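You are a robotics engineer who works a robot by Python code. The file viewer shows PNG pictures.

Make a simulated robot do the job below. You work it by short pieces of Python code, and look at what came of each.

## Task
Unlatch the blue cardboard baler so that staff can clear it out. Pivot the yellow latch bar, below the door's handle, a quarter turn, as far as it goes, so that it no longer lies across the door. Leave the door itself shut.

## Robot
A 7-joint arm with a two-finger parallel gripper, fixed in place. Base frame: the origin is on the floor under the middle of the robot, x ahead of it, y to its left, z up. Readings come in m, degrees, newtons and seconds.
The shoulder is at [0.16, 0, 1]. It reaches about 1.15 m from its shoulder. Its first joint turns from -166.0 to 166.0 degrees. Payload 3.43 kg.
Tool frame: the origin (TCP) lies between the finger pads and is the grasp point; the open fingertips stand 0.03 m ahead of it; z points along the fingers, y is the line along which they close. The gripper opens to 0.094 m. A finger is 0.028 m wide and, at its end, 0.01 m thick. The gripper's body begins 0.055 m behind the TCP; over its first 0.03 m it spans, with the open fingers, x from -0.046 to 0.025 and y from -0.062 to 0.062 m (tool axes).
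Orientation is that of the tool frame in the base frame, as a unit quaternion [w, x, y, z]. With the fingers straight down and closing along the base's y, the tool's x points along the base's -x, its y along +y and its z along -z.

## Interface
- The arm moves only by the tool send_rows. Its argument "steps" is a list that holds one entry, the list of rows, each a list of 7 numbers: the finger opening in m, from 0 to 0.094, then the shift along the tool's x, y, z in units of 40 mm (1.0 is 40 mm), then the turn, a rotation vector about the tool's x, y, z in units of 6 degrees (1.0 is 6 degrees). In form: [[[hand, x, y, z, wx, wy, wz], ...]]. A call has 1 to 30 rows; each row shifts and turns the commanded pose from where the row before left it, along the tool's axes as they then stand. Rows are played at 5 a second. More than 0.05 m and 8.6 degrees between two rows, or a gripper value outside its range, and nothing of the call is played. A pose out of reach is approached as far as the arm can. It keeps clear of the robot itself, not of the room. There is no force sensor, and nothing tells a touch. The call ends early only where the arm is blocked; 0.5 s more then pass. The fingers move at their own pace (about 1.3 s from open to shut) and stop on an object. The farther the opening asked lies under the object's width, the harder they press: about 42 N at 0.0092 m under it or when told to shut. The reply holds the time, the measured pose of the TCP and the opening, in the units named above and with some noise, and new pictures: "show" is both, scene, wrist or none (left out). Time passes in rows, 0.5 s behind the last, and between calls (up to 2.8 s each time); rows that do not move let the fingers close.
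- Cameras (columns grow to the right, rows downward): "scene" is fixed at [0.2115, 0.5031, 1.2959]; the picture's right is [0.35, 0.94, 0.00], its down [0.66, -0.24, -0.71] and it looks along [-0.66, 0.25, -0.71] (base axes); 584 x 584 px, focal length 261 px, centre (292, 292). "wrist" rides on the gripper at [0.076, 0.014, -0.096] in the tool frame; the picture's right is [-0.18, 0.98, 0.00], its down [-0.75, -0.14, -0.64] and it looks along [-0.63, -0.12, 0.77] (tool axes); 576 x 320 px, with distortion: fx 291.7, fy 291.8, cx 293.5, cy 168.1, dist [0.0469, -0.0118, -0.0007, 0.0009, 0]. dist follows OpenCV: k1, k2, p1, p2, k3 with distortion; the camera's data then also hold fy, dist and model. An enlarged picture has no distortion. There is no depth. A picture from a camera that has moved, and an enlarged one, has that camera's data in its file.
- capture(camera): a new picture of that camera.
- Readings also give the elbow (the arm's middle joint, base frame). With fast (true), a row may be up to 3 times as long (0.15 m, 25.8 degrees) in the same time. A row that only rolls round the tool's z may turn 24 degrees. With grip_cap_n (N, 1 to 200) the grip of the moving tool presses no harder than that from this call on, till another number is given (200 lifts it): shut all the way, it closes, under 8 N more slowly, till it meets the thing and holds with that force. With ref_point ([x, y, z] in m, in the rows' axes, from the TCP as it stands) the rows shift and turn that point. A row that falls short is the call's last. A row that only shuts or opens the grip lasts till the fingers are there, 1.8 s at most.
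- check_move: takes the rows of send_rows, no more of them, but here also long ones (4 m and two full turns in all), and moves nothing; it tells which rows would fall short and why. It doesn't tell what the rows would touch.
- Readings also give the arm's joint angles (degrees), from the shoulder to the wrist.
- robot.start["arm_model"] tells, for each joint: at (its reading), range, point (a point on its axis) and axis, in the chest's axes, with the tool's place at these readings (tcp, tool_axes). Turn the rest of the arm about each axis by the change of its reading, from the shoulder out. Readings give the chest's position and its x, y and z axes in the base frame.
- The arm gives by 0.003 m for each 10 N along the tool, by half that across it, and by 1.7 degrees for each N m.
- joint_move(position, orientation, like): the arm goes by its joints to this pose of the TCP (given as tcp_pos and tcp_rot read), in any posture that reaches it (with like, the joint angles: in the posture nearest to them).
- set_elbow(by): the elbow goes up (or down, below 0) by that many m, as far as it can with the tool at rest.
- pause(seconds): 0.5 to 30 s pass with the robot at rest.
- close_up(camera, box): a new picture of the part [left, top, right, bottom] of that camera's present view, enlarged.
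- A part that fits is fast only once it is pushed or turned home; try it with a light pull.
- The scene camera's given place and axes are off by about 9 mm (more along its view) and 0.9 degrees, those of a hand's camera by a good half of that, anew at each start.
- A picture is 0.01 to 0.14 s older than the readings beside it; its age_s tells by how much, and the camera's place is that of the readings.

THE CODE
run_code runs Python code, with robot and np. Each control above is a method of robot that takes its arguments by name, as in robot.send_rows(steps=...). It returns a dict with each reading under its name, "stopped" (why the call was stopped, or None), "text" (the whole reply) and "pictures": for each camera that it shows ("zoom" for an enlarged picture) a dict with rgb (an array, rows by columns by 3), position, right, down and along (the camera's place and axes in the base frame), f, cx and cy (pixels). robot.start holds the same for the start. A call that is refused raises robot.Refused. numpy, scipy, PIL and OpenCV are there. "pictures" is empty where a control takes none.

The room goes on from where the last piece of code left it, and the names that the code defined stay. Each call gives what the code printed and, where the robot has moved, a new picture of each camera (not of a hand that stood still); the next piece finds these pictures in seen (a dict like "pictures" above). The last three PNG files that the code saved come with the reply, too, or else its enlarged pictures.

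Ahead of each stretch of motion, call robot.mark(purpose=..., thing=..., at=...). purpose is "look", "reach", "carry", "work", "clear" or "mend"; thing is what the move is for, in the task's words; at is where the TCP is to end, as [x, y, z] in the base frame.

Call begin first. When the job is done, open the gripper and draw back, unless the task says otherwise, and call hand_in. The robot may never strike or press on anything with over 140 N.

Request:
begin()

```text
The code runs in /workdir/runs/start0.
time_s: 0.0
tcp_pos: [-0.243, 0.6449, 1.0643]
tcp_rot: [0.0, 0.0, 1.0, 0.0]
gripper_width: 0.0939
joint angles: [-97.9, 42.4, 43.3, 73.2, -28.6, 75.2, 140.7]
elbow: [0.0841, 0.3528, 1.3483]
chest position: [0.1607, -0.0003, 0.9981]
chest axes: [[1.0, 0.0002, -0.0001], [-0.0002, 1.0, -0.0001], [0.0001, 0.0001, 1.0]]
at 0 s; pictures: scene, wrist
```

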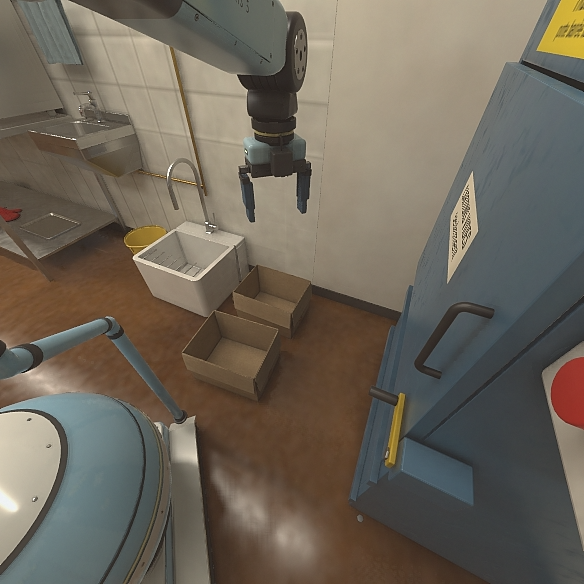

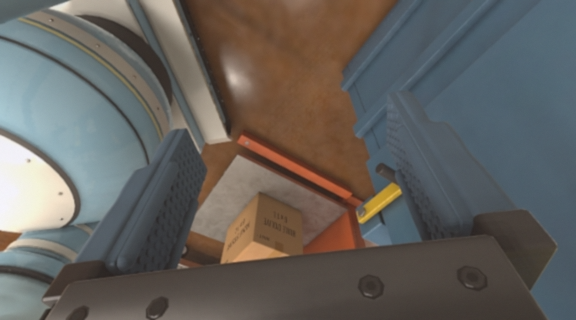

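```python
print(robot.start.keys())
print(robot.start['arm_model'])
for k,v in robot.start['pictures'].items():
    print(k,{a:b for a,b in v.items() if a!='rgb'})
from PIL import Image
r=robot.close_up(camera='scene',box=[330,340,490,500])
z=r['pictures']['zoom']; print({a:b for a,b in z.items() if a!='rgb'}, z['rgb'].shape)
Image.fromarray(z['rgb']).save('z1.png'); z1=z
r=robot.close_up(camera='wrist',box=[330,140,440,250])
z=r['pictures']['zoom']; print({a:b for a,b in z.items() if a!='rgb'}, z['rgb'].shape)
Image.fromarray(z['rgb']).save('z2.png'); z2=z
Image.fromarray(robot.start['pictures']['scene']['rgb']).resize((1168,1168),Image.LANCZOS).save('s.png')
```

```text
dict_keys(['stopped', 'text', 'time_s', 'tcp_pos', 'tcp_rot', 'gripper_width', 'joint angles', 'elbow', 'chest position', 'chest axes', 'pictures', 'arm_model'])
{'at': [-97.87, 42.36, 43.35, 73.23, -28.59, 75.16, 140.7], 'range': [[-164.0, 164.0], [-84.0, 118.0], [-147.0, 147.0], [2.0, 147.0], [-164.0, 164.0], [-115.0, 115.0], [-172.0, 172.0]], 'point': [[-0.0001, -0.0001, -0.1585], [-0.0001, -0.0001, 0.0015], [-0.0139, 0.0997, 0.1119], [-0.0784, 0.3512, 0.3486], [-0.1786, 0.4597, 0.3488], [-0.4034, 0.6436, 0.2719], [-0.4034, 0.6436, 0.2019]], 'axis': [[0.0001, 0.0001, -1.0], [-0.9906, -0.137, -0.0001], [-0.0924, 0.6674, 0.739], [-0.6509, -0.6021, 0.4624], [-0.7481, 0.6122, -0.256], [-0.6332, -0.774, -0.0002], [0.0001, 0.0002, -1.0]], 'slides': [False, False, False, False, False, False, False], 'tcp': [-0.4034, 0.6436, 0.0669], 'tool_axes': [[-1.0, -0.0002, -0.0001], [-0.0002, 1.0, 0.0002], [0.0001, 0.0002, -1.0]]}
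scene {'position': array([0.2115, 0.5031, 1.2959]), 'right': array([0.3462, 0.9381, 0.    ]), 'down': array([ 0.662 , -0.2443, -0.7086]), 'along': array([-0.6648,  0.2454, -0.7056]), 'f': 260.9, 'cx': 292.0, 'cy': 292.0, 'age_s': 0.056}
wrist {'position': array([-0.3204,  0.6583,  1.1596]), 'right': array([0.1842, 0.9829, 0.    ]), 'down': array([ 0.7535, -0.1412,  0.6421]), 'along': array([ 0.6312, -0.1183, -0.7666]), 'f': 291.7, 'cx': 293.5, 'cy': 168.1, 'fy': 291.8, 'dist': array([ 0.0469, -0.0118, -0.0007,  0.0009,  0.    ]), 'model': 'radial', 'age_s': 0.044}
{'position': array([0.2115, 0.5031, 1.2959]), 'right': array([0.3462, 0.9381, 0.    ]), 'down': array([ 0.662 , -0.2443, -0.7086]), 'along': array([-0.6648,  0.2454, -0.7056]), 'f': 952.3, 'cx': -138.7, 'cy': -175.2, 'age_s': 0.056} (584, 584, 3)
{'position': array([-0.3204,  0.6583,  1.1596]), 'right': array([0.1842, 0.9829, 0.    ]), 'down': array([ 0.7535, -0.1412,  0.6421]), 'along': array([ 0.6312, -0.1183, -0.7666]), 'f': 852.1, 'cx': 23.4, 'cy': 81.7, 'age_s': 0.044} (320, 576, 3)
at 0 s; pictures: z1.png, z2.png, s.png
```

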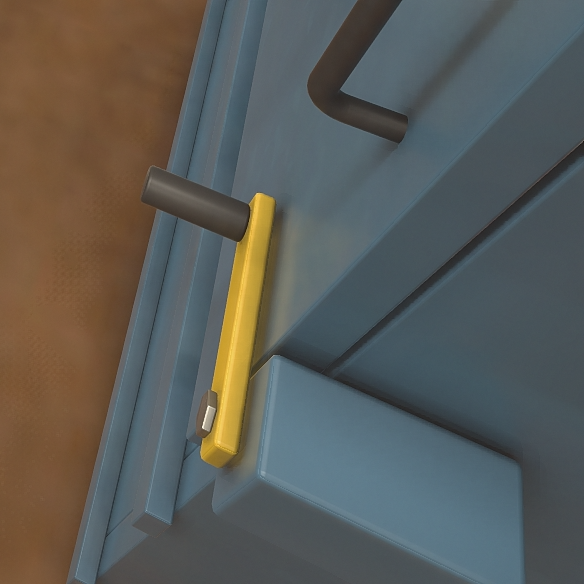

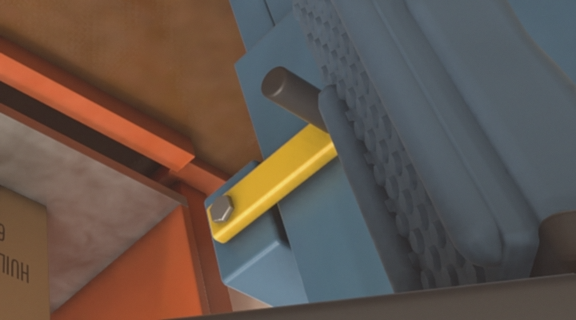

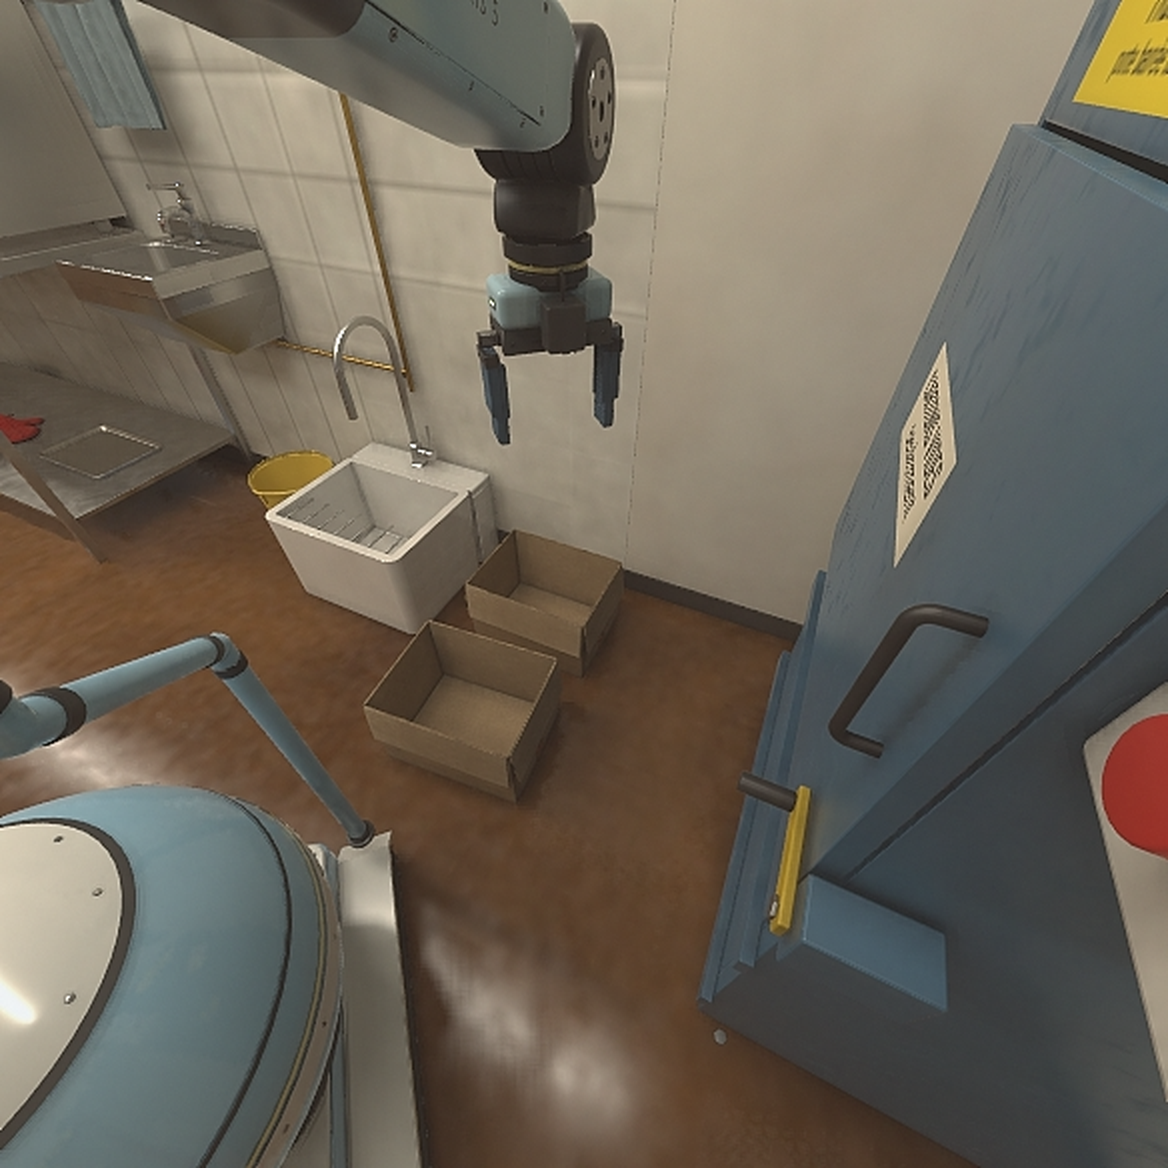

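```python
def ray(c,u,v):
    d=c['along']+c['right']*(u-c['cx'])/c['f']+c['down']*(v-c['cy'])/c.get('fy',c['f'])
    return np.array(c['position']),d/np.linalg.norm(d)
def tri(*rs):
    A=np.zeros((3,3));b=np.zeros(3)
    for p,d in rs:
        M=np.eye(3)-np.outer(d,d);A+=M;b+=M@p
    x=np.linalg.solve(A,b)
    return x,[np.linalg.norm(np.cross(x-p,d)) for p,d in rs]
def proj(c,P):
    q=np.array(P)-c['position'];zz=q@c['along']
    return np.array([c['cx']+c['f']*(q@c['right'])/zz,c['cy']+c.get('fy',c['f'])*(q@c['down'])/zz])
print('knob tip',tri(ray(z1,148,184),ray(z2,275,82)))
print('bolt',tri(ray(z1,203,413),ray(z2,219,209)))
def zoom(cam,box,name):
    z=robot.close_up(camera=cam,box=box)['pictures']['zoom']
    Image.fromarray(z['rgb']).save(name); return z
z3=zoom('scene',[350,380,447,477],'z3.png')
z4=zoom('wrist',[330,155,426,235],'z4.png')
z5=zoom('wrist',[300,0,576,240],'z5.png')
```

```text
knob tip (array([0.03928583, 0.74671792, 0.75661594]), [np.float64(0.0019603053554118535), np.float64(0.0019603053554117645)])
bolt (array([0.14975989, 0.70813241, 0.75752593]), [np.float64(0.0019221294480855613), np.float64(0.001922129448085847)])
at 0 s; pictures: z3.png, z4.png, z5.png
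```

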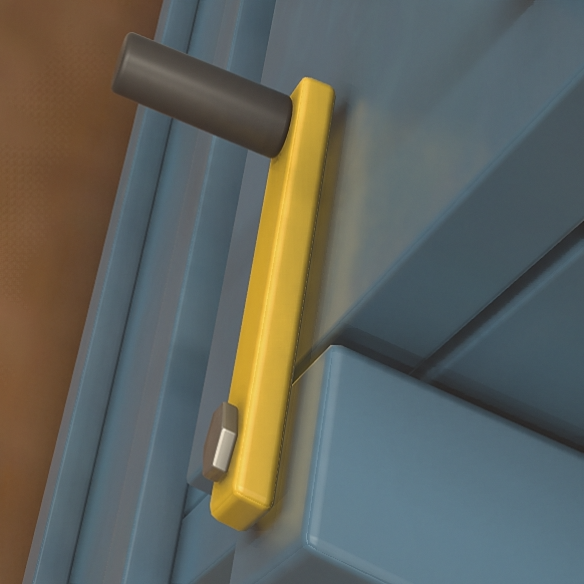

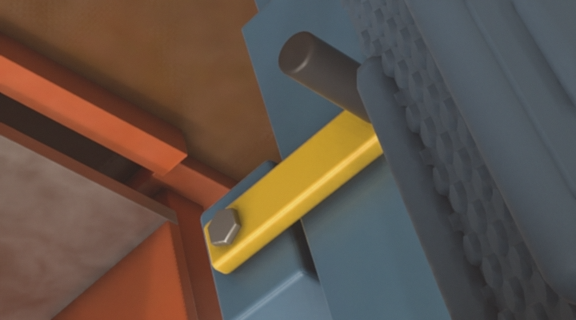

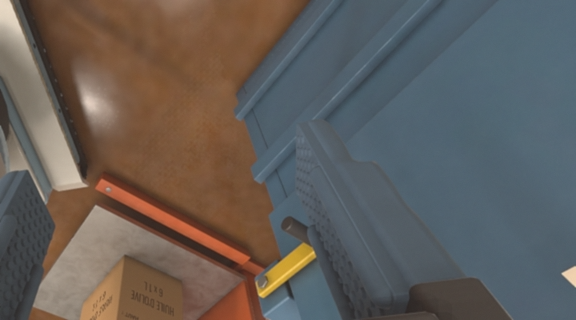

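```python
def onz(c,u,v,z):
    p,d=ray(c,u,v);return p+d*(z-p[2])/d[2]
sc=robot.start['pictures']['scene']
print('knob tip',tri(ray(z3,122,63),ray(z4,296,52)))
print('bolt',tri(ray(z3,213,441),ray(z4,223,228)))
print('bar end top front corner',tri(ray(z3,238,497),ray(z4,222,268)))
Z=0.757
print('knob tip',onz(z3,122,63,Z),'base',onz(z3,282,125,Z))
Zt=0.772
for n,p in dict(a=(305,79),b=(333,88),c=(238,497),d=(270,507)).items(): print(n,onz(z3,*p,Zt))
print('block top')
for p in [(333,347),(306,543)]: print(onz(z3,*p,0.785))
for p in [(275,356),(258,476),(520,462)]: print(onz(z1,*p,0.785))
print('bottom rails')
for p in [(703,1000),(782,653)]: print(onz(sc,p[0]/2,p[1]/2,0.1))
for p in [(742,960),(820,573)]: print(onz(sc,p[0]/2,p[1]/2,0.45))
print('door top')
for p in [(1012,126),(1168,195)]: print(onz(sc,p[0]/2,p[1]/2,1.25))
```

```text
knob tip (array([0.0390498 , 0.74620717, 0.75623241]), [np.float64(0.0019088654469816072), np.float64(0.0019088654469814564)])
bolt (array([0.14987825, 0.70846464, 0.75774408]), [np.float64(0.0027812383130009282), np.float64(0.0027812383130010154)])
bar end top front corner (array([0.16587202, 0.70390944, 0.7697086 ]), [np.float64(0.004133823896825286), np.float64(0.0041338238968255505)])
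knob tip [0.03918875 0.74380661 0.757     ] base [0.07705541 0.78333299 0.757     ]
a [0.0703787  0.79246507 0.772     ]
b [0.07626428 0.79942689 0.772     ]
c [0.16548975 0.69870623 0.772     ]
d [0.17069759 0.70579297 0.772     ]
block top
[0.14425796 0.74272237 0.785     ]
[0.18217717 0.70489404 0.785     ]
[0.14414437 0.74287658 0.785     ]
[0.18235424 0.70448365 0.785     ]
[0.21913047 0.81958787 0.785     ]
bottom rails
[0.1568373  0.75213439 0.1       ]
[-0.45563707  1.35452081  0.1       ]
[0.15380929 0.74890975 0.45      ]
[-0.42804384  1.32961484  0.45      ]
door top
[-0.31636822  1.177714    1.25      ]
[0.01198615 0.88549773 1.25      ]
at 0 s; pictures: none, as the robot has not moved
```

```python
z6=zoom('scene',[410,165,530,285],'z6.png')
z7=zoom('scene',[484,0,584,100],'z7.png')
z8=zoom('scene',[340,410,490,560],'z8.png')
from scipy.spatial.transform import Rotation as Rot, Slerp
def q2R(q): return Rot.from_quat([q[1],q[2],q[3],q[0]]).as_matrix()
def R2q(R):
    q=Rot.from_matrix(R).as_quat(); return [q[3],q[0],q[1],q[2]]
def mkrows(p0,R0,poses,hands):
    rows=[];p,R=np.array(p0),R0
    if np.isscalar(hands): hands=[hands]*len(poses)
    for (pn,Rn),h in zip(poses,hands):
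        s=R.T@(pn-p)/0.04; w=np.degrees(Rot.from_matrix(R.T@Rn).as_rotvec())/6
        rows.append([float(h)]+[float(x) for x in s]+[float(x) for x in w]); p,R=np.array(pn),Rn
    return rows
def interp(p0,R0,p1,R1,N,ease=True):
    sl=Slerp([0,1],Rot.from_matrix([R0,R1])); out=[]
    for i in range(1,N+1):
        t=i/N
        if ease: t=0.5*t+0.5*(3*t*t-2*t**3)
        out.append((np.array(p0)+(np.array(p1)-np.array(p0))*t, sl(min(t,1)).as_matrix()))
    return out
up=np.array([0,0,1.])
u=np.array([-0.711,0.703,0]);u/=np.linalg.norm(u)
n=np.cross(up,u); print(n)
cp=np.array(robot.start['tcp_pos']); cR=q2R(robot.start['tcp_rot'])
tip=np.array([0.039,0.745,0.7565]); bolt=np.array([0.150,0.708,0.7575])
Rg=np.column_stack([u,up,-n]); print(np.linalg.det(Rg))
pre=tip+0.11*n
P=interp(cp,cR,pre,Rg,16)
rows=mkrows(cp,cR,P,0.06)
print(np.round(rows,2))
r=robot.check_move(steps=[rows]);print(r['text'])
# door plane, handle
def onplane(c,uu,vv,p0,nn):
    p,d=ray(c,uu,vv);return p+d*((p0-p)@nn)/(d@nn)
door0=bolt-0.022*n
def loc(P): 
    d=P-bolt; return np.round([d@u,d@n,d[2]],4)
print('handle feet',loc(onplane(sc,440,374,door0,n)),loc(onplane(sc,493,313,door0,n)))
print('tip',loc(tip))
```

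```text
[-0.70309492 -0.711096    0.        ]
0.9999999999999998
[[ 0.06 -0.19  0.02  0.28 -0.52 -0.21  0.21]
 [ 0.06 -0.23  0.01  0.37 -0.67 -0.27  0.27]
 [ 0.06 -0.26 -0.01  0.45 -0.79 -0.33  0.33]
 [ 0.06 -0.28 -0.04  0.51 -0.9  -0.37  0.37]
 [ 0.06 -0.29 -0.09  0.56 -0.98 -0.4   0.4 ]
 [ 0.06 -0.29 -0.14  0.6  -1.04 -0.43  0.43]
 [ 0.06 -0.28 -0.2   0.62 -1.08 -0.44  0.44]
 [ 0.06 -0.27 -0.27  0.62 -1.1  -0.45  0.45]
 [ 0.06 -0.25 -0.32  0.59 -1.1  -0.45  0.45]
 [ 0.06 -0.23 -0.37  0.55 -1.08 -0.44  0.44]
 [ 0.06 -0.22 -0.41  0.5  -1.04 -0.43  0.43]
 [ 0.06 -0.2  -0.42  0.44 -0.98 -0.4   0.4 ]
 [ 0.06 -0.19 -0.42  0.37 -0.9  -0.37  0.37]
 [ 0.06 -0.17 -0.39  0.29 -0.79 -0.33  0.33]
 [ 0.06 -0.15 -0.34  0.22 -0.67 -0.27  0.27]
 [ 0.06 -0.12 -0.28  0.16 -0.52 -0.21  0.21]]
would fall short: row 6, 7, 8, 9, 10, 11, 12, 13, 14, 15, 16 (row 6: the arm would meet the robot's body; short by 0.015 m and 4.0 degrees; another posture of the arm reaches the last pose)
handle feet [ 0.0798 -0.022   0.1719] [ 0.075  -0.022   0.3187]
tip [ 0.1049  0.0517 -0.001 ]
at 0 s; pictures: scene, wrist, z6.png, z7.png, z8.png
```

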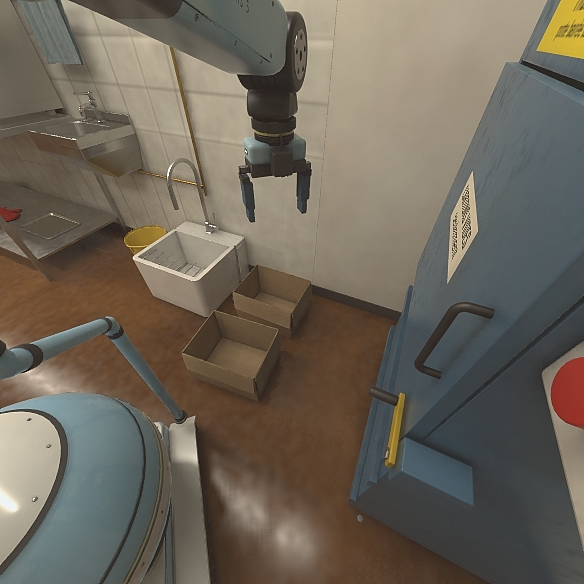

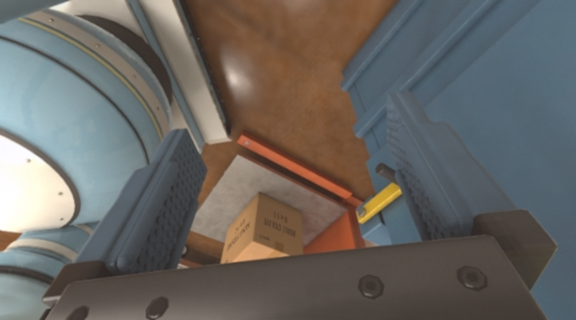

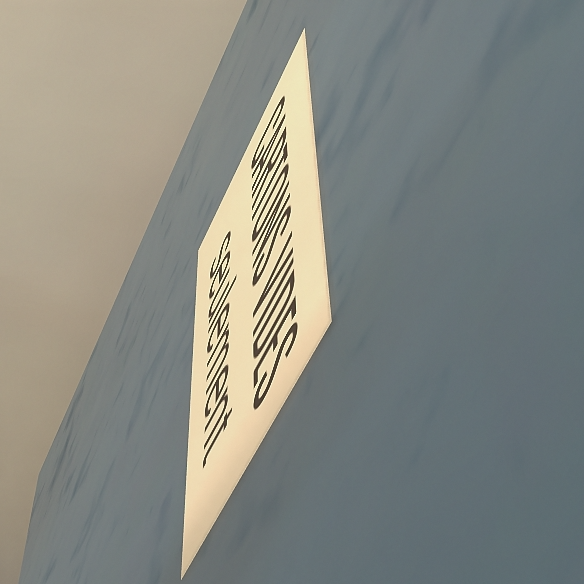

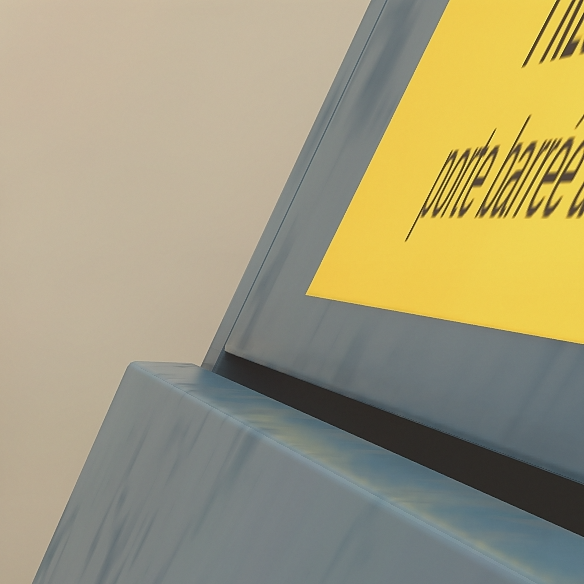

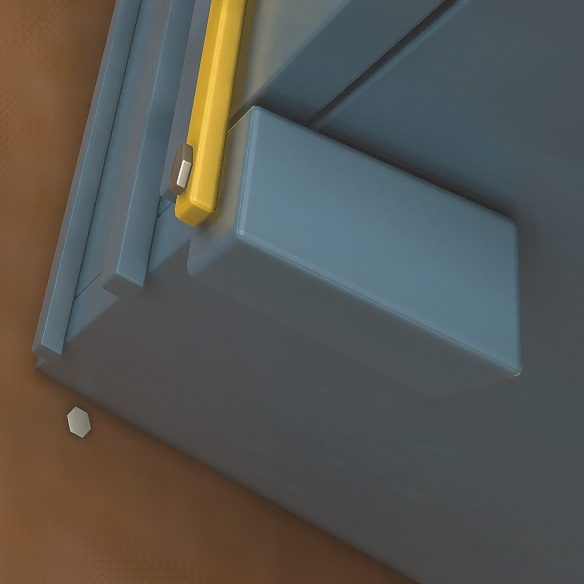

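```python
am=robot.start['arm_model']; ch=np.array(robot.start['chest position'])
q0=np.array(am['at']); PT=np.array(am['point']); AX=np.array(am['axis']); AX/=np.linalg.norm(AX,axis=1)[:,None]
RNG=np.array(am['range'])
T0R=np.array(am['tool_axes']).T; T0p=np.array(am['tcp'])
def fk(q,full=False):
    R=np.eye(3);t=np.zeros(3);pts=[];axs=[]
    for i in range(7):
        pts.append(R@PT[i]+t+ch);axs.append(R@AX[i])
        Ri=Rot.from_rotvec(AX[i]*np.radians(q[i]-q0[i])).as_matrix()
        t=R@(PT[i]-Ri@PT[i])+t;R=R@Ri
    p=R@T0p+t+ch
    if full: return p,R@T0R,np.array(pts),np.array(axs)
    return p,R@T0R
print(fk(q0,True))
from scipy.optimize import least_squares
def ik(p,R,qi,w=1e-4):
    def f(q):
        a,b=fk(q);return np.r_[(a-p)*10,Rot.from_matrix(b@R.T).as_rotvec(),w*(q-qi)]
    s=least_squares(f,np.clip(qi,RNG[:,0]+.1,RNG[:,1]-.1),bounds=(RNG[:,0],RNG[:,1]))
    return s.x,np.linalg.norm(s.fun[:6])
q=q0.copy()
for i,(p,R) in enumerate(P):
    q,e=ik(p,R,q);a,b,pts,_=fk(q,True);print(i+1,np.round(q),round(e,4),'elbow',np.round(pts[3],2),'wrist',np.round(pts[5],2))
rs=np.random.RandomState(0)
g=tip-0.017*n
for k in range(25):
    q,e=ik(g,Rg,rs.uniform(RNG[:,0],RNG[:,1]),1e-5)
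    if e<2e-3:
        a,b,pts,_=fk(q,True);print(np.round(q),'elbow',np.round(pts[3],2),'wrist',np.round(pts[5],2))
```

```text
(array([-0.2427,  0.6433,  1.065 ]), array([[-1.e+00, -2.e-04,  1.e-04],
       [-2.e-04,  1.e+00,  2.e-04],
       [-1.e-04,  2.e-04, -1.e+00]]), array([[ 1.6060e-01, -4.0000e-04,  8.3960e-01],
       [ 1.6060e-01, -4.0000e-04,  9.9960e-01],
       [ 1.4680e-01,  9.9400e-02,  1.1100e+00],
       [ 8.2300e-02,  3.5090e-01,  1.3467e+00],
       [-1.7900e-02,  4.5940e-01,  1.3469e+00],
       [-2.4270e-01,  6.4330e-01,  1.2700e+00],
       [-2.4270e-01,  6.4330e-01,  1.2000e+00]]), array([[ 9.99999990e-05,  9.99999990e-05, -9.99999990e-01],
       [-9.90571586e-01, -1.36996070e-01, -9.99971316e-05],
       [-9.23962340e-02,  6.67372798e-01,  7.38969880e-01],
       [-6.50897077e-01, -6.02097297e-01,  4.62397924e-01],
       [-7.48108061e-01,  6.12206597e-01, -2.56002758e-01],
       [-6.33194213e-01, -7.73992926e-01, -1.99998172e-04],
       [ 9.99999975e-05,  1.99999995e-04, -9.99999975e-01]]))
1 [-98.  41.  42.  76. -31.  72. 143.] 0.0 elbow [0.08 0.35 1.35] wrist [-0.24  0.63  1.26]
2 [-99.  40.  40.  80. -34.  68. 147.] 0.0 elbow [0.08 0.34 1.36] wrist [-0.24  0.62  1.24]
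3 [-100.   39.   37.   84.  -38.   63.  152.] 0.0 elbow [0.08 0.33 1.37] wrist [-0.23  0.61  1.22]
4 [-101.   37.   33.   88.  -44.   58.  158.] 0.0 elbow [0.07 0.32 1.37] wrist [-0.23  0.59  1.2 ]
5 [-104.   36.   29.   93.  -51.   54.  167.] 0.0 elbow [0.06 0.31 1.38] wrist [-0.23  0.57  1.17]
6 [-118.   34.    9.   97.  -50.   46.  172.] 0.0001 elbow [0.   0.27 1.39] wrist [-0.22  0.56  1.13]
7 [-142.   38.  -23.  100.  -40.   34.  172.] 0.0001 elbow [-0.09  0.22  1.37] wrist [-0.22  0.54  1.09]
8 [-156.   46.  -44.  103.  -30.   25.  172.] 0.0001 elbow [-0.18  0.18  1.32] wrist [-0.22  0.53  1.05]
9 [-164.   56.  -56.  105.  -20.   19.  172.] 0.005 elbow [-0.24  0.15  1.25] wrist [-0.21  0.52  1.01]
10 [-164.   61.  -58.  105.  -16.   19.  172.] 0.106 elbow [-0.26  0.16  1.22] wrist [-0.21  0.53  0.98]
11 [-164.   66.  -60.  104.  -11.   19.  172.] 0.1973 elbow [-0.27  0.16  1.18] wrist [-0.2   0.54  0.95]
12 [-164.   71.  -61.  103.   -6.   19.  172.] 0.278 elbow [-0.29  0.17  1.15] wrist [-0.2   0.54  0.93]
13 [-164.   76.  -63.  102.   -1.   21.  172.] 0.3473 elbow [-0.3   0.17  1.11] wrist [-0.19  0.55  0.9 ]
14 [-164.   80.  -65.  100.    3.   23.  172.] 0.4048 elbow [-0.3   0.17  1.06] wrist [-0.19  0.56  0.88]
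15 [-164.   85.  -67.   98.    8.   27.  172.] 0.4498 elbow [-0.31  0.17  1.02] wrist [-0.19  0.57  0.85]
16 [-164.   92.  -71.   95.   12.   34.  172.] 0.481 elbow [-0.31  0.18  0.97] wrist [-0.19  0.58  0.83]
[ -77.   84.   53.   94.   25. -115.   42.] elbow [0.24 0.49 1.02] wrist [-0.09  0.61  0.76]
[ 44. -73. 147.  94.  88. -57.  77.] elbow [-0.17  0.35  1.11] wrist [-0.09  0.61  0.76]
[  32.  -84.  128.   94.  -75.   40. -105.] elbow [-0.24  0.29  1.03] wrist [-0.09  0.61  0.76]
[  32.  -84.  128.   94.  -75.   40. -105.] elbow [-0.24  0.29  1.03] wrist [-0.09  0.61  0.76]
[-132.   71.  -27.   94.  -96.   63. -103.] elbow [-0.15  0.37  1.13] wrist [-0.09  0.61  0.76]
[  32.  -84.  128.   94.  -75.   40. -105.] elbow [-0.24  0.29  1.03] wrist [-0.09  0.61  0.76]
[-118.   67.   -7.   94. -107.   77. -106.] elbow [-0.06  0.42  1.16] wrist [-0.09  0.61  0.76]
[ 44. -73. 147.  94.  88. -57.  77.] elbow [-0.17  0.35  1.11] wrist [-0.09  0.61  0.76]
[-123.   68.  -14.   94.   77.  -72.   75.] elbow [-0.09  0.41  1.15] wrist [-0.09  0.61  0.76]
[ 32. -84. 128.  94. 105. -40.  75.] elbow [-0.24  0.29  1.03] wrist [-0.09  0.61  0.76]
[  32.  -84.  128.   94.  -75.   40. -105.] elbow [-0.24  0.29  1.03] wrist [-0.09  0.61  0.76]
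[  32.  -84.  128.   94.  -75.   40. -105.] elbow [-0.24  0.29  1.03] wrist [-0.09  0.61  0.76]
[-110.   67.    4.   94.   66.  -85.   71.] elbow [-0.    0.45  1.16] wrist [-0.09  0.61  0.76]
[ 32. -84. 128.  94. 105. -40.  75.] elbow [-0.24  0.29  1.03] wrist [-0.09  0.61  0.76]
[ -94.   71.   26.   94.   51. -100.   62.] elbow [0.11 0.48 1.13] wrist [-0.09  0.61  0.76]
[-106.   67.    9.   94.   63.  -88.   69.] elbow [0.02 0.45 1.16] wrist [-0.09  0.61  0.76]
[  91.  -73. -147.   94. -134.  104. -122.] elbow [0.15 0.49 1.11] wrist [-0.09  0.61  0.76]
[ -65.  115.   87.   94.  -25. -115.    2.] elbow [0.31 0.43 0.79] wrist [-0.09  0.61  0.76]
[ -77.   84.   53.   94.   25. -115.   42.] elbow [0.24 0.49 1.02] wrist [-0.09  0.61  0.76]
[  32.  -84.  128.   94.  -75.   40. -105.] elbow [-0.24  0.29  1.03] wrist [-0.09  0.61  0.76]
at 0 s; pictures: none, as the robot has not moved
```

```python
Rg=np.column_stack([-u,-up,-n]); print(np.linalg.det(Rg))
wp=robot.start['pictures']['wrist']
camp=cR.T@(wp['position']-cp); camR=cR.T@np.column_stack([wp['right'],wp['down'],wp['along']]); print(camp,camR)
def wcam(p,R):
    M=R@camR
    return dict(position=p+R@camp,right=M[:,0],down=M[:,1],along=M[:,2],f=291.7,cx=293.5,cy=168.1)
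pre=tip+0.09*n
P=interp(cp,cR,pre,Rg,24)
rows=mkrows(cp,cR,P,0.06)
print(np.abs(rows).max(0), np.linalg.norm(np.array(rows)[:,4:],axis=1).max()*6)
print(robot.check_move(steps=[rows])['text'])
q=q0.copy()
for i,(p,R) in enumerate(P):
    q,e=ik(p,R,q);a,b,pts,_=fk(q,True);c=wcam(p,R)
    print(i+1,np.round(q),round(e,4),'elb',np.round(pts[3],2),'tcp',loc(p),'tip',np.round(proj(c,tip)),'bolt',np.round(proj(c,bolt)))
g=tip-0.017*n
def arc(p,R,c,ax,angs):
    out=[]
    for a in angs:
        M=Rot.from_rotvec(ax*np.radians(a)).as_matrix(); out.append((c+M@(p-c),M@R))
    return out
for s in (1,-1):
    P2=[P[7],P[15],P[-1],(g,Rg)]+arc(g,Rg,bolt,-n,s*np.linspace(7.5,97.5,13))
    P2.append((P2[-1][0]+0.12*n,P2[-1][1]))
    print(s,loc(P2[-2][0]),robot.check_move(steps=[mkrows(cp,cR,P2,0.06)])['text'])
```

```text
0.9999999999999998
[ 0.0774  0.0134 -0.0953] [[-0.1842 -0.7535 -0.6312]
 [ 0.9829 -0.1412 -0.1183]
 [ 0.     -0.6421  0.7666]]
[0.06       0.15969732 0.24176972 0.482496   0.35994144 0.87597612
 0.87597612] 7.7402934183785455
every row is in reach
1 [-98.  43.  43.  72. -30.  77. 138.] 0.0 elb [0.08 0.36 1.34] tcp [0.2321 0.317  0.2996] tip [373. 162.] bolt [353. 204.]
2 [-99.  44.  42.  72. -31.  80. 136.] 0.0 elb [0.07 0.36 1.33] tcp [0.2284 0.3119 0.2909] tip [369. 154.] bolt [345. 196.]
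3 [-100.   45.   42.   71.  -33.   83.  133.] 0.0 elb [0.07 0.37 1.33] tcp [0.2242 0.3061 0.2809] tip [364. 146.] bolt [338. 186.]
4 [-101.   47.   41.   70.  -35.   85.  130.] 0.0 elb [0.06 0.37 1.32] tcp [0.2194 0.2996 0.2698] tip [359. 136.] bolt [329. 174.]
5 [-102.   48.   40.   70.  -37.   88.  126.] 0.0 elb [0.05 0.38 1.31] tcp [0.2142 0.2924 0.2575] tip [355. 126.] bolt [321. 162.]
6 [-103.   49.   39.   70.  -40.   91.  122.] 0.0 elb [0.05 0.38 1.3 ] tcp [0.2087 0.2847 0.2443] tip [352. 115.] bolt [314. 148.]
7 [-103.   50.   38.   70.  -43.   93.  118.] 0.0 elb [0.04 0.39 1.29] tcp [0.2027 0.2766 0.2303] tip [349. 104.] bolt [307. 133.]
8 [-104.   52.   37.   70.  -46.   95.  114.] 0.0 elb [0.03 0.39 1.28] tcp [0.1965 0.268  0.2156] tip [347.  92.] bolt [300. 118.]
9 [-105.   53.   35.   71.  -50.   97.  109.] 0.0 elb [0.03 0.4  1.27] tcp [0.1901 0.2591 0.2004] tip [347.  81.] bolt [294. 101.]
10 [-106.   54.   34.   72.  -54.   98.  105.] 0.0 elb [0.02 0.4  1.26] tcp [0.1835 0.25   0.1848] tip [347.  70.] bolt [289.  84.]
11 [-107.   55.   32.   74.  -58.   99.  101.] 0.0 elb [0.01 0.4  1.26] tcp [0.1768 0.2408 0.1689] tip [348.  61.] bolt [285.  66.]
12 [-108.   56.   31.   76.  -62.  100.   97.] 0.0 elb [0.01 0.4  1.25] tcp [0.17   0.2315 0.1529] tip [349.  53.] bolt [282.  48.]
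13 [-109.   57.   29.   78.  -66.  100.   93.] 0.0 elb [0.   0.41 1.24] tcp [0.1633 0.2221 0.1369] tip [351.  47.] bolt [280.  30.]
14 [-109.   58.   27.   80.  -71.  100.   90.] 0.0 elb [-0.    0.41  1.23] tcp [0.1565 0.2129 0.121 ] tip [352.  43.] bolt [278.  11.]
15 [-110.   59.   25.   83.  -75.   99.   87.] 0.0 elb [-0.01  0.41  1.23] tcp [0.1499 0.2038 0.1054] tip [352.  41.] bolt [277.  -7.]
16 [-111.   59.   24.   85.  -80.   99.   84.] 0.0 elb [-0.01  0.41  1.22] tcp [0.1435 0.1949 0.0902] tip [351.  42.] bolt [276. -25.]
17 [-111.   60.   22.   88.  -84.   98.   82.] 0.0 elb [-0.02  0.42  1.21] tcp [0.1373 0.1863 0.0755] tip [349.  45.] bolt [275. -42.]
18 [-112.   61.   20.   90.  -88.   97.   80.] 0.0 elb [-0.02  0.42  1.2 ] tcp [0.1314 0.1782 0.0615] tip [344.  49.] bolt [274. -58.]
19 [-112.   62.   18.   92.  -93.   96.   78.] 0.0 elb [-0.03  0.42  1.2 ] tcp [0.1258 0.1705 0.0483] tip [338.  55.] bolt [273. -74.]
20 [-113.   63.   16.   94.  -97.   96.   77.] 0.0 elb [-0.03  0.42  1.19] tcp [0.1206 0.1633 0.0361] tip [330.  61.] bolt [271. -88.]
21 [-113.   64.   14.   96. -100.   95.   75.] 0.0 elb [-0.03  0.42  1.18] tcp [0.1159 0.1568 0.0249] tip [322.  66.] bolt [ 269. -101.]
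22 [-113.   64.   13.   97. -104.   95.   74.] 0.0 elb [-0.03  0.42  1.18] tcp [0.1116 0.151  0.0149] tip [312.  72.] bolt [ 266. -113.]
23 [-114.   65.   11.   99. -107.   94.   74.] 0.0 elb [-0.04  0.43  1.17] tcp [0.108  0.1459 0.0062] tip [303.  76.] bolt [ 263. -123.]
24 [-114.   66.   10.  100. -109.   94.   73.] 0.0 elb [-0.04  0.43  1.17] tcp [ 0.1049  0.1417 -0.001 ] tip [295.  79.] bolt [ 260. -132.]
1 [-0.0127  0.0347  0.1042] every row is in reach
-1 [-0.0147  0.0347 -0.1039] every row is in reach
at 0 s; pictures: scene, wrist
```

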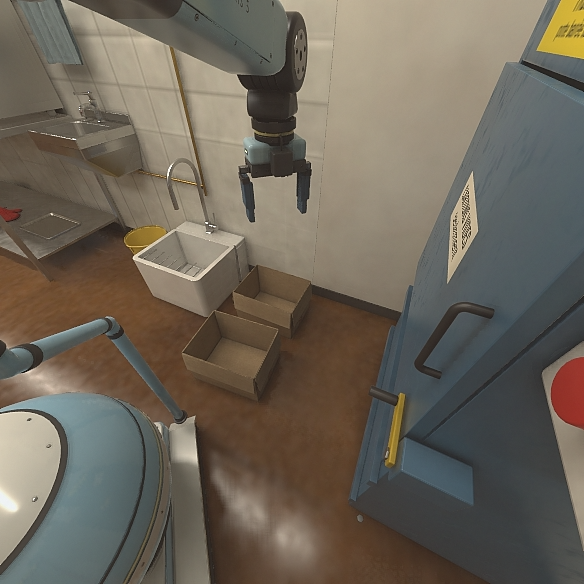

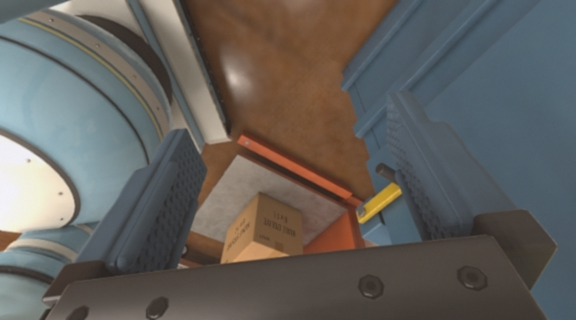

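```python
log=[]
def go(poses,hands,show='both',**kw):
    global cp,cR
    rows=mkrows(cp,cR,poses,hands)
    r=robot.send_rows(steps=[rows],show=show,**kw)
    cp,cR=np.array(poses[-1][0]),poses[-1][1]
    mp=np.array(r['tcp_pos']);mR=q2R(r['tcp_rot'])
    print(r['text'])
    print('err tool mm',np.round(cR.T@(mp-cp)*1000,1),'rot deg',np.round(np.degrees(Rot.from_matrix(cR.T@mR).as_rotvec()),2))
    log.append(r); return r
robot.mark(purpose='reach',thing='knob of the yellow latch bar',at=[float(x) for x in g])
r=go(P[:11],0.094)
w1=r['pictures']['wrist']
z9=zoom('wrist',[240,10,420,110],'z9.png')
```

```text
time_s: 3.3
tcp_pos: [-0.1458, 0.6593, 0.9268]
tcp_rot: [0.375, -0.373, 0.835, -0.154]
gripper_width: 0.0939
joint angles: [-107.2, 54.7, 32.2, 74.3, -57.8, 99.3, 101.1]
elbow: [0.0129, 0.4013, 1.2584]
joints allow a turn about the tool's z of: [70.0, -280.0]
chest position: [0.1607, -0.0003, 0.9981]
chest axes: [[1.0, 0.0001, -0.0001], [-0.0001, 1.0, 0.0], [0.0001, 0.0, 1.0]]
err tool mm [ 1.5 -1.  -0.9] rot deg [ 0.16 -0.17 -0.  ]
at 3 s; pictures: scene, wrist, z9.png
```

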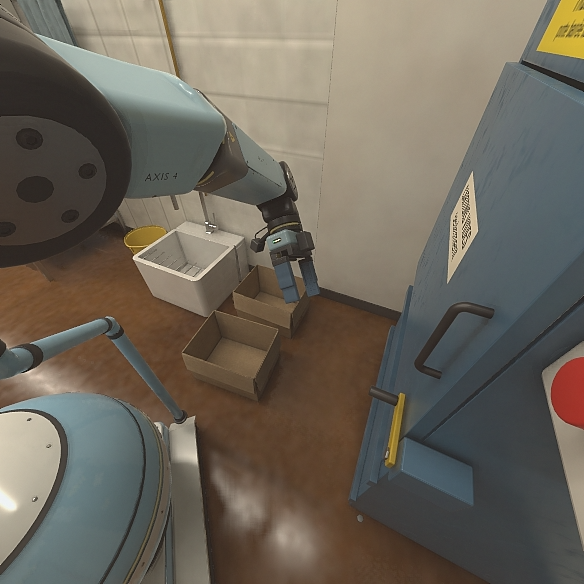

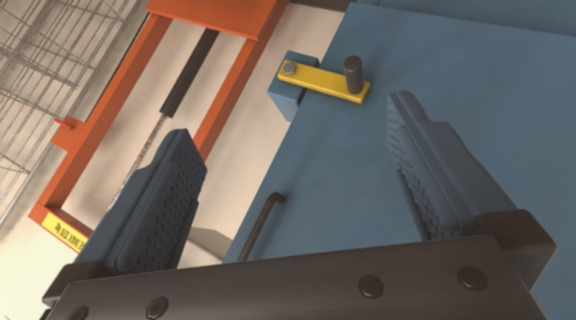

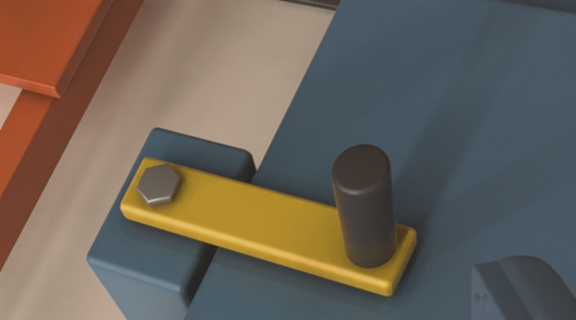

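```python
t3=tri(ray(z3,122,63),ray(z4,296,52),ray(z9,361,168));b3=tri(ray(z3,213,441),ray(z4,223,228),ray(z9,158,184))
print(t3,b3)
print('wrist only',tri(ray(z4,296,52),ray(z9,361,168)),tri(ray(z4,223,228),ray(z9,158,184)))
print('scene+new',tri(ray(z3,122,63),ray(z9,361,168)),tri(ray(z3,213,441),ray(z9,158,184)))
# fingertips in scene to check the scene camera's offset
s1=r['pictures']['scene']
z10=zoom('scene',[245,215,345,315],'z10.png')
im=np.array(z10['rgb']).copy()
import cv2
mp=np.array(r['tcp_pos']);mR=q2R(r['tcp_rot'])
for sy in(-1,1):
    for sx in(-1,1):
        for t in (0,0.01):
            x=proj(z10,mp+mR@np.array([sx*0.014,sy*(0.047+t),0.03]));cv2.circle(im,(int(x[0]),int(x[1])),2,(255,0,0),-1)
Image.fromarray(im).save('z10.png')
```

```text
(array([0.03808252, 0.74847655, 0.75543347]), [np.float64(0.0036272852991474573), np.float64(0.0020037022342463398), np.float64(0.004103325259281774)]) (array([0.14942307, 0.71113492, 0.75657347]), [np.float64(0.004831334185152126), np.float64(0.0022001630838266147), np.float64(0.004708885676308732)])
wrist only (array([0.03642829, 0.74955069, 0.75759789]), [np.float64(0.0026305803749379526), np.float64(0.002630580374937783)]) (array([0.15025087, 0.71354691, 0.75700734]), [np.float64(0.0027532912882800506), np.float64(0.0027532912882798754)])
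scene+new (array([0.03718116, 0.74910469, 0.75396827]), [np.float64(0.003642158463950434), np.float64(0.003642158463950691)]) (array([0.14863724, 0.7114628 , 0.75491746]), [np.float64(0.00456129732333656), np.float64(0.00456129732333659)])
at 3 s; pictures: z10.png
```

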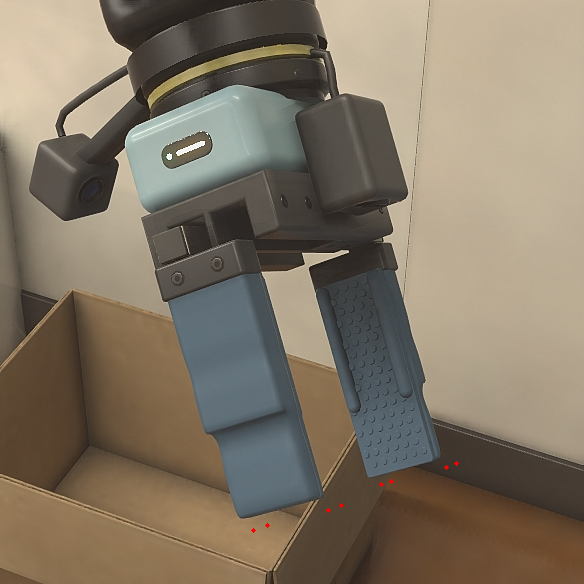

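```python
tip=np.array([0.037,0.749,0.756]); bolt=np.array([0.1495,0.712,0.7565])
pre=tip+0.06*n
P=interp(cp,cR,pre,Rg,14)
rows=mkrows(cp,cR,P,0.06);print(np.linalg.norm(np.array(rows)[:,4:],axis=1).max()*6)
c=robot.check_move(steps=[rows])['text'];print(c)
if c.startswith('every'):
    r=go(P,0.055)
    w2=r['pictures']['wrist']
    z11=zoom('wrist',[170,20,420,220],'z11.png')
    z12=zoom('scene',[320,340,430,450],'z12.png')
```

```text
7.304924079877807
every row is in reach
time_s: 6.7
tcp_pos: [-0.0049, 0.7042, 0.7557]
tcp_rot: [-0.654, 0.655, -0.268, 0.268]
gripper_width: 0.055
joint angles: [-112.5, 65.7, 8.5, 98.2, -110.9, 91.6, 72.0]
elbow: [-0.0244, 0.4317, 1.168]
joints allow a turn about the tool's z of: [110.0, -110.0]
chest position: [0.1607, -0.0003, 0.9981]
chest axes: [[1.0, 0.0001, -0.0001], [-0.0001, 1.0, 0.0], [0.0001, 0.0, 1.0]]
err tool mm [ 1.7  0.3 -1.3] rot deg [-0.07 -0.14 -0.03]
at 7 s; pictures: scene, wrist, z11.png, z12.png
```

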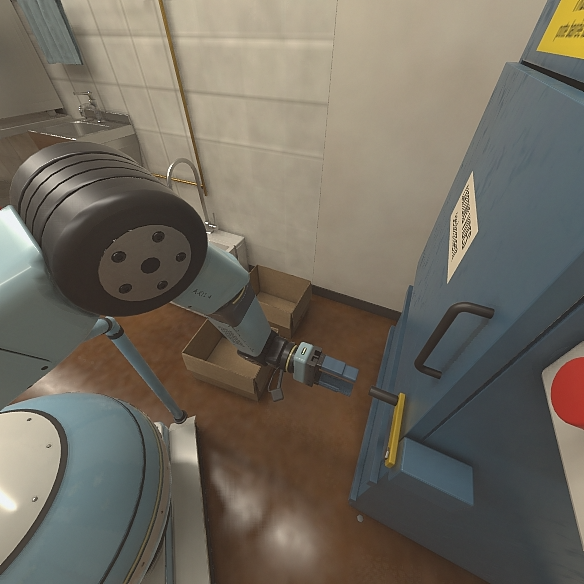

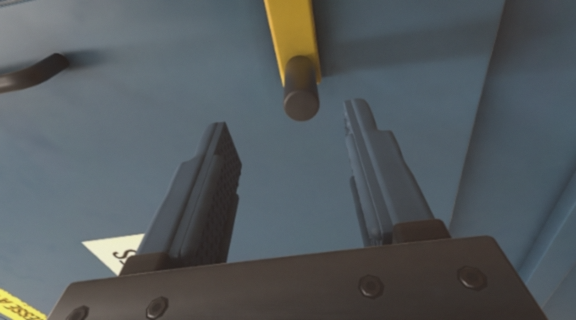

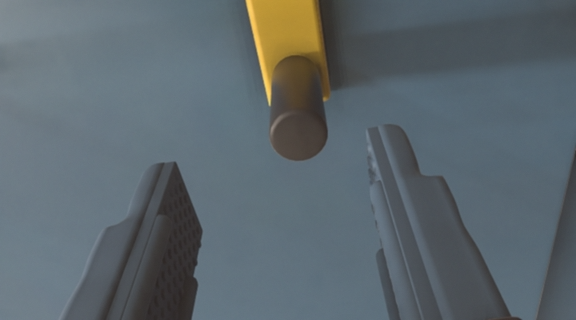

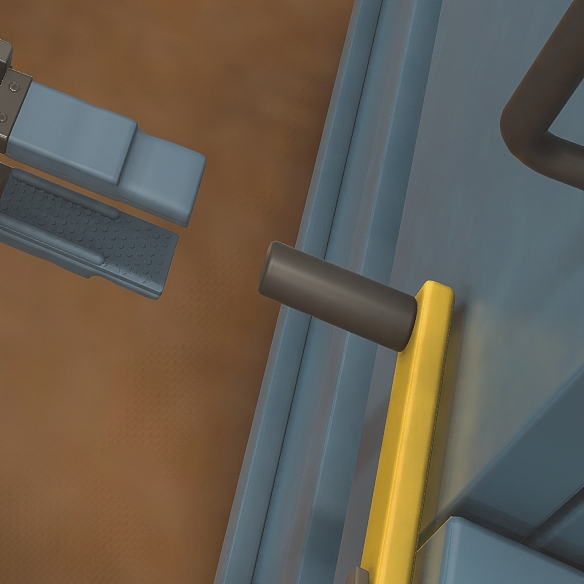

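```python
def pose(r): return np.array(r['tcp_pos']),q2R(r['tcp_rot'])
p0_,R0_=pose(robot.start);p1_,R1_=pose(log[0]);p2_,R2_=pose(log[1])
def adj(c,dp,dr,Rt=None):
    if Rt is not None: dp=Rt@dp;dr=Rt@dr
    M=Rot.from_rotvec(dr).as_matrix();d=dict(c)
    d['position']=c['position']+dp
    for k in('right','down','along'): d[k]=M@c[k]
    return d
def model(x):
    B=x[12:15];yaw=x[15];Rr,Lk,hb,ang=x[16:20]
    uu=np.array([np.cos(yaw),np.sin(yaw),0]);nn=np.cross(up,uu)
    ub=uu*np.cos(ang)+up*np.sin(ang)
    return B,uu,nn,B+Rr*ub+(Lk-hb)*nn,B+Rr*ub-hb*nn,ub
def res(x):
    B,uu,nn,T,KB,ub=model(x);o=[]
    S=lambda c:adj(c,x[0:3],x[3:6]);W=lambda c,R:adj(c,x[6:9],x[9:12],R)
    def ob(c,Pw,uv,s): o.extend((proj(c,Pw)-uv)/s)
    ob(S(z3),T,(122,63),3);ob(S(z12),T,(269,268),3);ob(W(z4,R0_),T,(296,52),3);ob(W(z9,R1_),T,(361,168),2.5);ob(W(z11,R2_),T,(298,135),2.5)
    ob(S(z3),B,(213,441),3);ob(W(z4,R0_),B,(223,228),3);ob(W(z9,R1_),B,(158,184),2.5)
    ob(S(z12),KB,(406,324),4);ob(W(z9,R1_),KB,(370,246),4);ob(W(z11,R2_),KB,(296,77),4)
    hw=x[20];zt=x[21]
    f=lambda p,R,a,b:p+R@np.array([a,b,zt])
    ob(S(z10),f(p1_,R1_,hw,-0.057),(240,517),4);ob(S(z10),f(p1_,R1_,-hw,-0.057),(317,500),4)
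    ob(S(z10),f(p1_,R1_,hw,0.047),(368,477),4);ob(S(z10),f(p1_,R1_,-hw,0.047),(432,461),4)
    ob(S(z12),f(p2_,R2_,-hw,-0.0375),(207,155),4);ob(S(z12),f(p2_,R2_,hw,-0.0375),(187,226),4)
    ob(S(z12),f(p2_,R2_,-hw,0.0275),(178,234),4);ob(S(z12),f(p2_,R2_,hw,0.0275),(160,294),4)
    ob(W(z11,R2_),f(p2_,R2_,hw,-0.0275),(175,162),4);ob(W(z11,R2_),f(p2_,R2_,-hw,-0.0275),(202,232),4);ob(W(z11,R2_),f(p2_,R2_,hw,0.0275),(366,128),4)
    # door's long rails: same direction as the bar
    for a,b in (((703,1000),(782,653)),((742,960),(820,573)),((1168,195),(1012,126))):
        A_=onz(S(sc),a[0]/2,a[1]/2,0.3);B_=onz(S(sc),b[0]/2,b[1]/2,0.3);d=B_-A_;d/=np.linalg.norm(d)
        if a[0]<1000:o.append(d@nn/0.01)
    o.extend(x[0:3]/0.006);o.extend(x[3:6]/0.01);o.extend(x[6:9]/0.003);o.extend(x[9:12]/0.006)
    o.append((hw-0.014)/0.001);o.append((zt-0.03)/0.002);o.append((x[18]-0.004)/0.002)
    return np.array(o)
x0=np.r_[np.zeros(12),bolt,np.arctan2(u[1],u[0]),0.105,0.055,0.004,0,0.014,0.03]
s=least_squares(res,x0,x_scale=0.01);x=s.x
print(np.round(s.fun,1));print(np.round(x,4))
B,uu,nn,T,KB,ub=model(x);print(B,uu,nn,T,KB,np.degrees(x[15]),np.degrees(x[19]))
print('sd',np.round(np.sqrt(np.diag(np.linalg.inv(s.jac.T@s.jac))),4))
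print('tip in tool',R2_.T@(T-p2_),'base',R2_.T@(KB-p2_),'bolt',R2_.T@(B-p2_))
print('knob dia',57/z11['f']*((T-z11['position'])@z11['along']))
```

```text
[ 0.1  0.1 -0.7  0.1  0.4 -0.  -0.5  0.5  0.4  0.1  0.5 -0.3 -0.2 -0.4
 -0.6 -0.3  0.   0.2  0.4  0.2  0.2  0.2 -0.2  0.8 -0.6 -0.   0.3  0.1
  0.9 -0.4 -0.2  0.9  0.2 -1.4 -0.2  0.1 -0.1 -0.1  0.3 -0.8  0.6  0.1
 -0.1 -0.3  0.4 -0.4 -0.1  0.5 -0.6  0.7 -0.1  0.3  0.6  1.5  1.5  0.4
  0.8  0.1  0.1 -1.2 -0.3]
[-7.0000e-04  2.8000e-03 -3.7000e-03  6.6000e-03 -1.5000e-03  3.0000e-03
  1.8000e-03  4.6000e-03  4.5000e-03  2.7000e-03  4.6000e-03  4.0000e-04
  1.4830e-01  7.1450e-01  7.4970e-01  2.3632e+00  1.0570e-01  5.4800e-02
  3.5000e-03 -4.1000e-03  1.4100e-02  2.7500e-02]
[0.14826845 0.71445071 0.74967491] [-0.71207614  0.70210225  0.        ] [-0.70210225 -0.71207614  0.        ] [0.03697571 0.75212196 0.74923665] [0.07542625 0.79111872 0.74923665] 135.4040880736196 -0.23756421108755074
sd [0.0039 0.0031 0.0027 0.0053 0.0062 0.0056 0.0012 0.001  0.0019 0.0041
 0.0037 0.0038 0.0013 0.0014 0.0017 0.0083 0.001  0.0013 0.0013 0.0135
 0.0004 0.0011]
tip in tool [-0.00376392  0.0063782   0.06353752] base [-0.00370619  0.00630657  0.11830231] bolt [0.1019883  0.00592961 0.11473962]
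knob dia 0.020996985613004924
at 7 s; pictures: none, as the robot has not moved
```

```python
u,n,bolt,tip=uu,nn,B,T
Rg=np.column_stack([-u,-up,-n])
g=KB+0.037*n
off=np.array(log[-1]['tcp_pos'])-cp; print(off)
g=g-np.array([0.0003,-0.0017,0.0])*0.8  # steady offset between commanded and read pose
robot.mark(purpose='reach',thing='knob of the yellow latch bar',at=[float(a) for a in g])
st=cp.copy(); lat=(g-st)-((g-st)@n)*n; ax=((g-st)@n)*n
P=[(st+lat*a+ax*b,Rg) for a,b in ((0.4,0.1),(0.8,0.3),(1,0.55),(1,0.78),(1,0.93),(1,1))]+[(g,Rg),(g,Rg)]
r=go(P,[0.055,0.055,0.05,0.045,0.04,0.04,0.04,0.0],grip_cap_n=30)
z13=zoom('wrist',[170,20,420,220],'z13.png')
z14=zoom('scene',[330,350,440,480],'z14.png')
```

```text
[ 0.0002857  -0.00213424 -0.0003    ]
time_s: 9.6
tcp_pos: [0.0483, 0.7648, 0.7502]
tcp_rot: [0.655, -0.653, 0.269, -0.269]
gripper_width: 0.0219
joint angles: [-108.4, 67.7, 5.6, 92.2, -115.0, 86.2, 69.6]
elbow: [0.0026, 0.4532, 1.1486]
joints allow a turn about the tool's z of: [130.0, -160.0]
chest position: [0.1606, -0.0003, 0.9981]
chest axes: [[1.0, 0.0001, 0.0], [-0.0001, 1.0, -0.0001], [0.0, 0.0001, 1.0]]
err tool mm [ 0.3 -1.  -1.6] rot deg [0.15 0.12 0.06]
at 10 s; pictures: scene, wrist, z13.png, z14.png
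```

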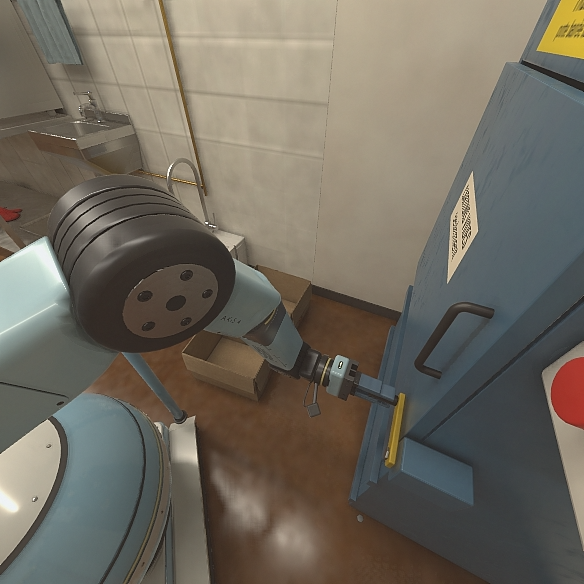

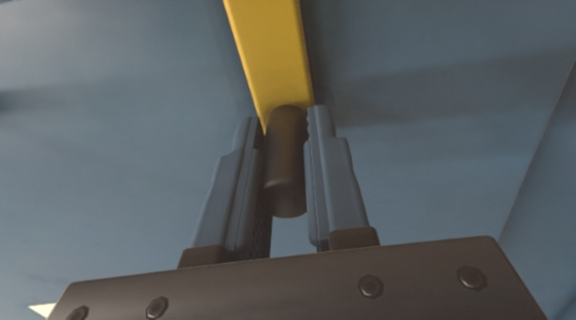

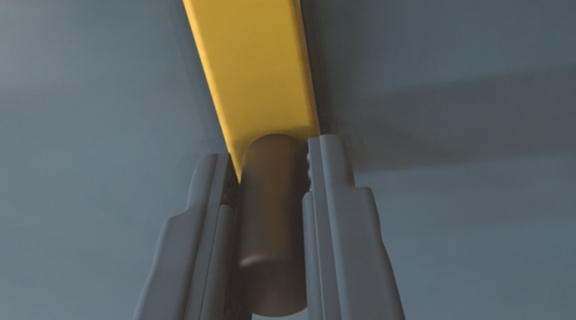

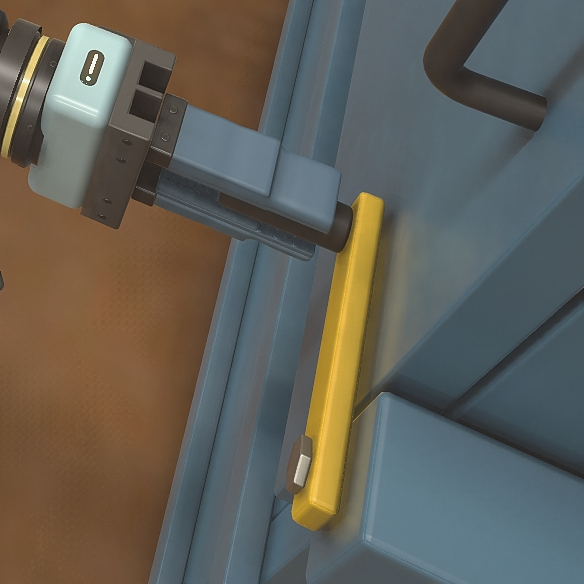

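```python
piv=cp-0.1057*u
g0=cp.copy()
end=arc(g0,Rg,piv,-n,[90])[0][0]
robot.mark(purpose='work',thing='yellow latch bar',at=[float(a) for a in end])
r=go(arc(g0,Rg,piv,-n,[1.5,3]),0.0)
z15=zoom('scene',[330,350,440,480],'z15.png')
```

```text
time_s: 10.4
tcp_pos: [0.05, 0.7646, 0.753]
tcp_rot: [0.661, -0.647, 0.285, -0.251]
gripper_width: 0.0219
joint angles: [-108.1, 67.4, 5.9, 92.6, -115.4, 86.3, 72.4]
elbow: [0.0094, 0.4529, 1.1547]
joints allow a turn about the tool's z of: [130.0, -170.0]
chest position: [0.1606, -0.0, 0.9981]
chest axes: [[1.0, 0.0, 0.0], [0.0, 1.0, -0.0004], [0.0, 0.0004, 1.0]]
err tool mm [ 1.6  1.7 -0.5] rot deg [ 0.   -0.03 -0.02]
at 10 s; pictures: scene, wrist, z15.png
```

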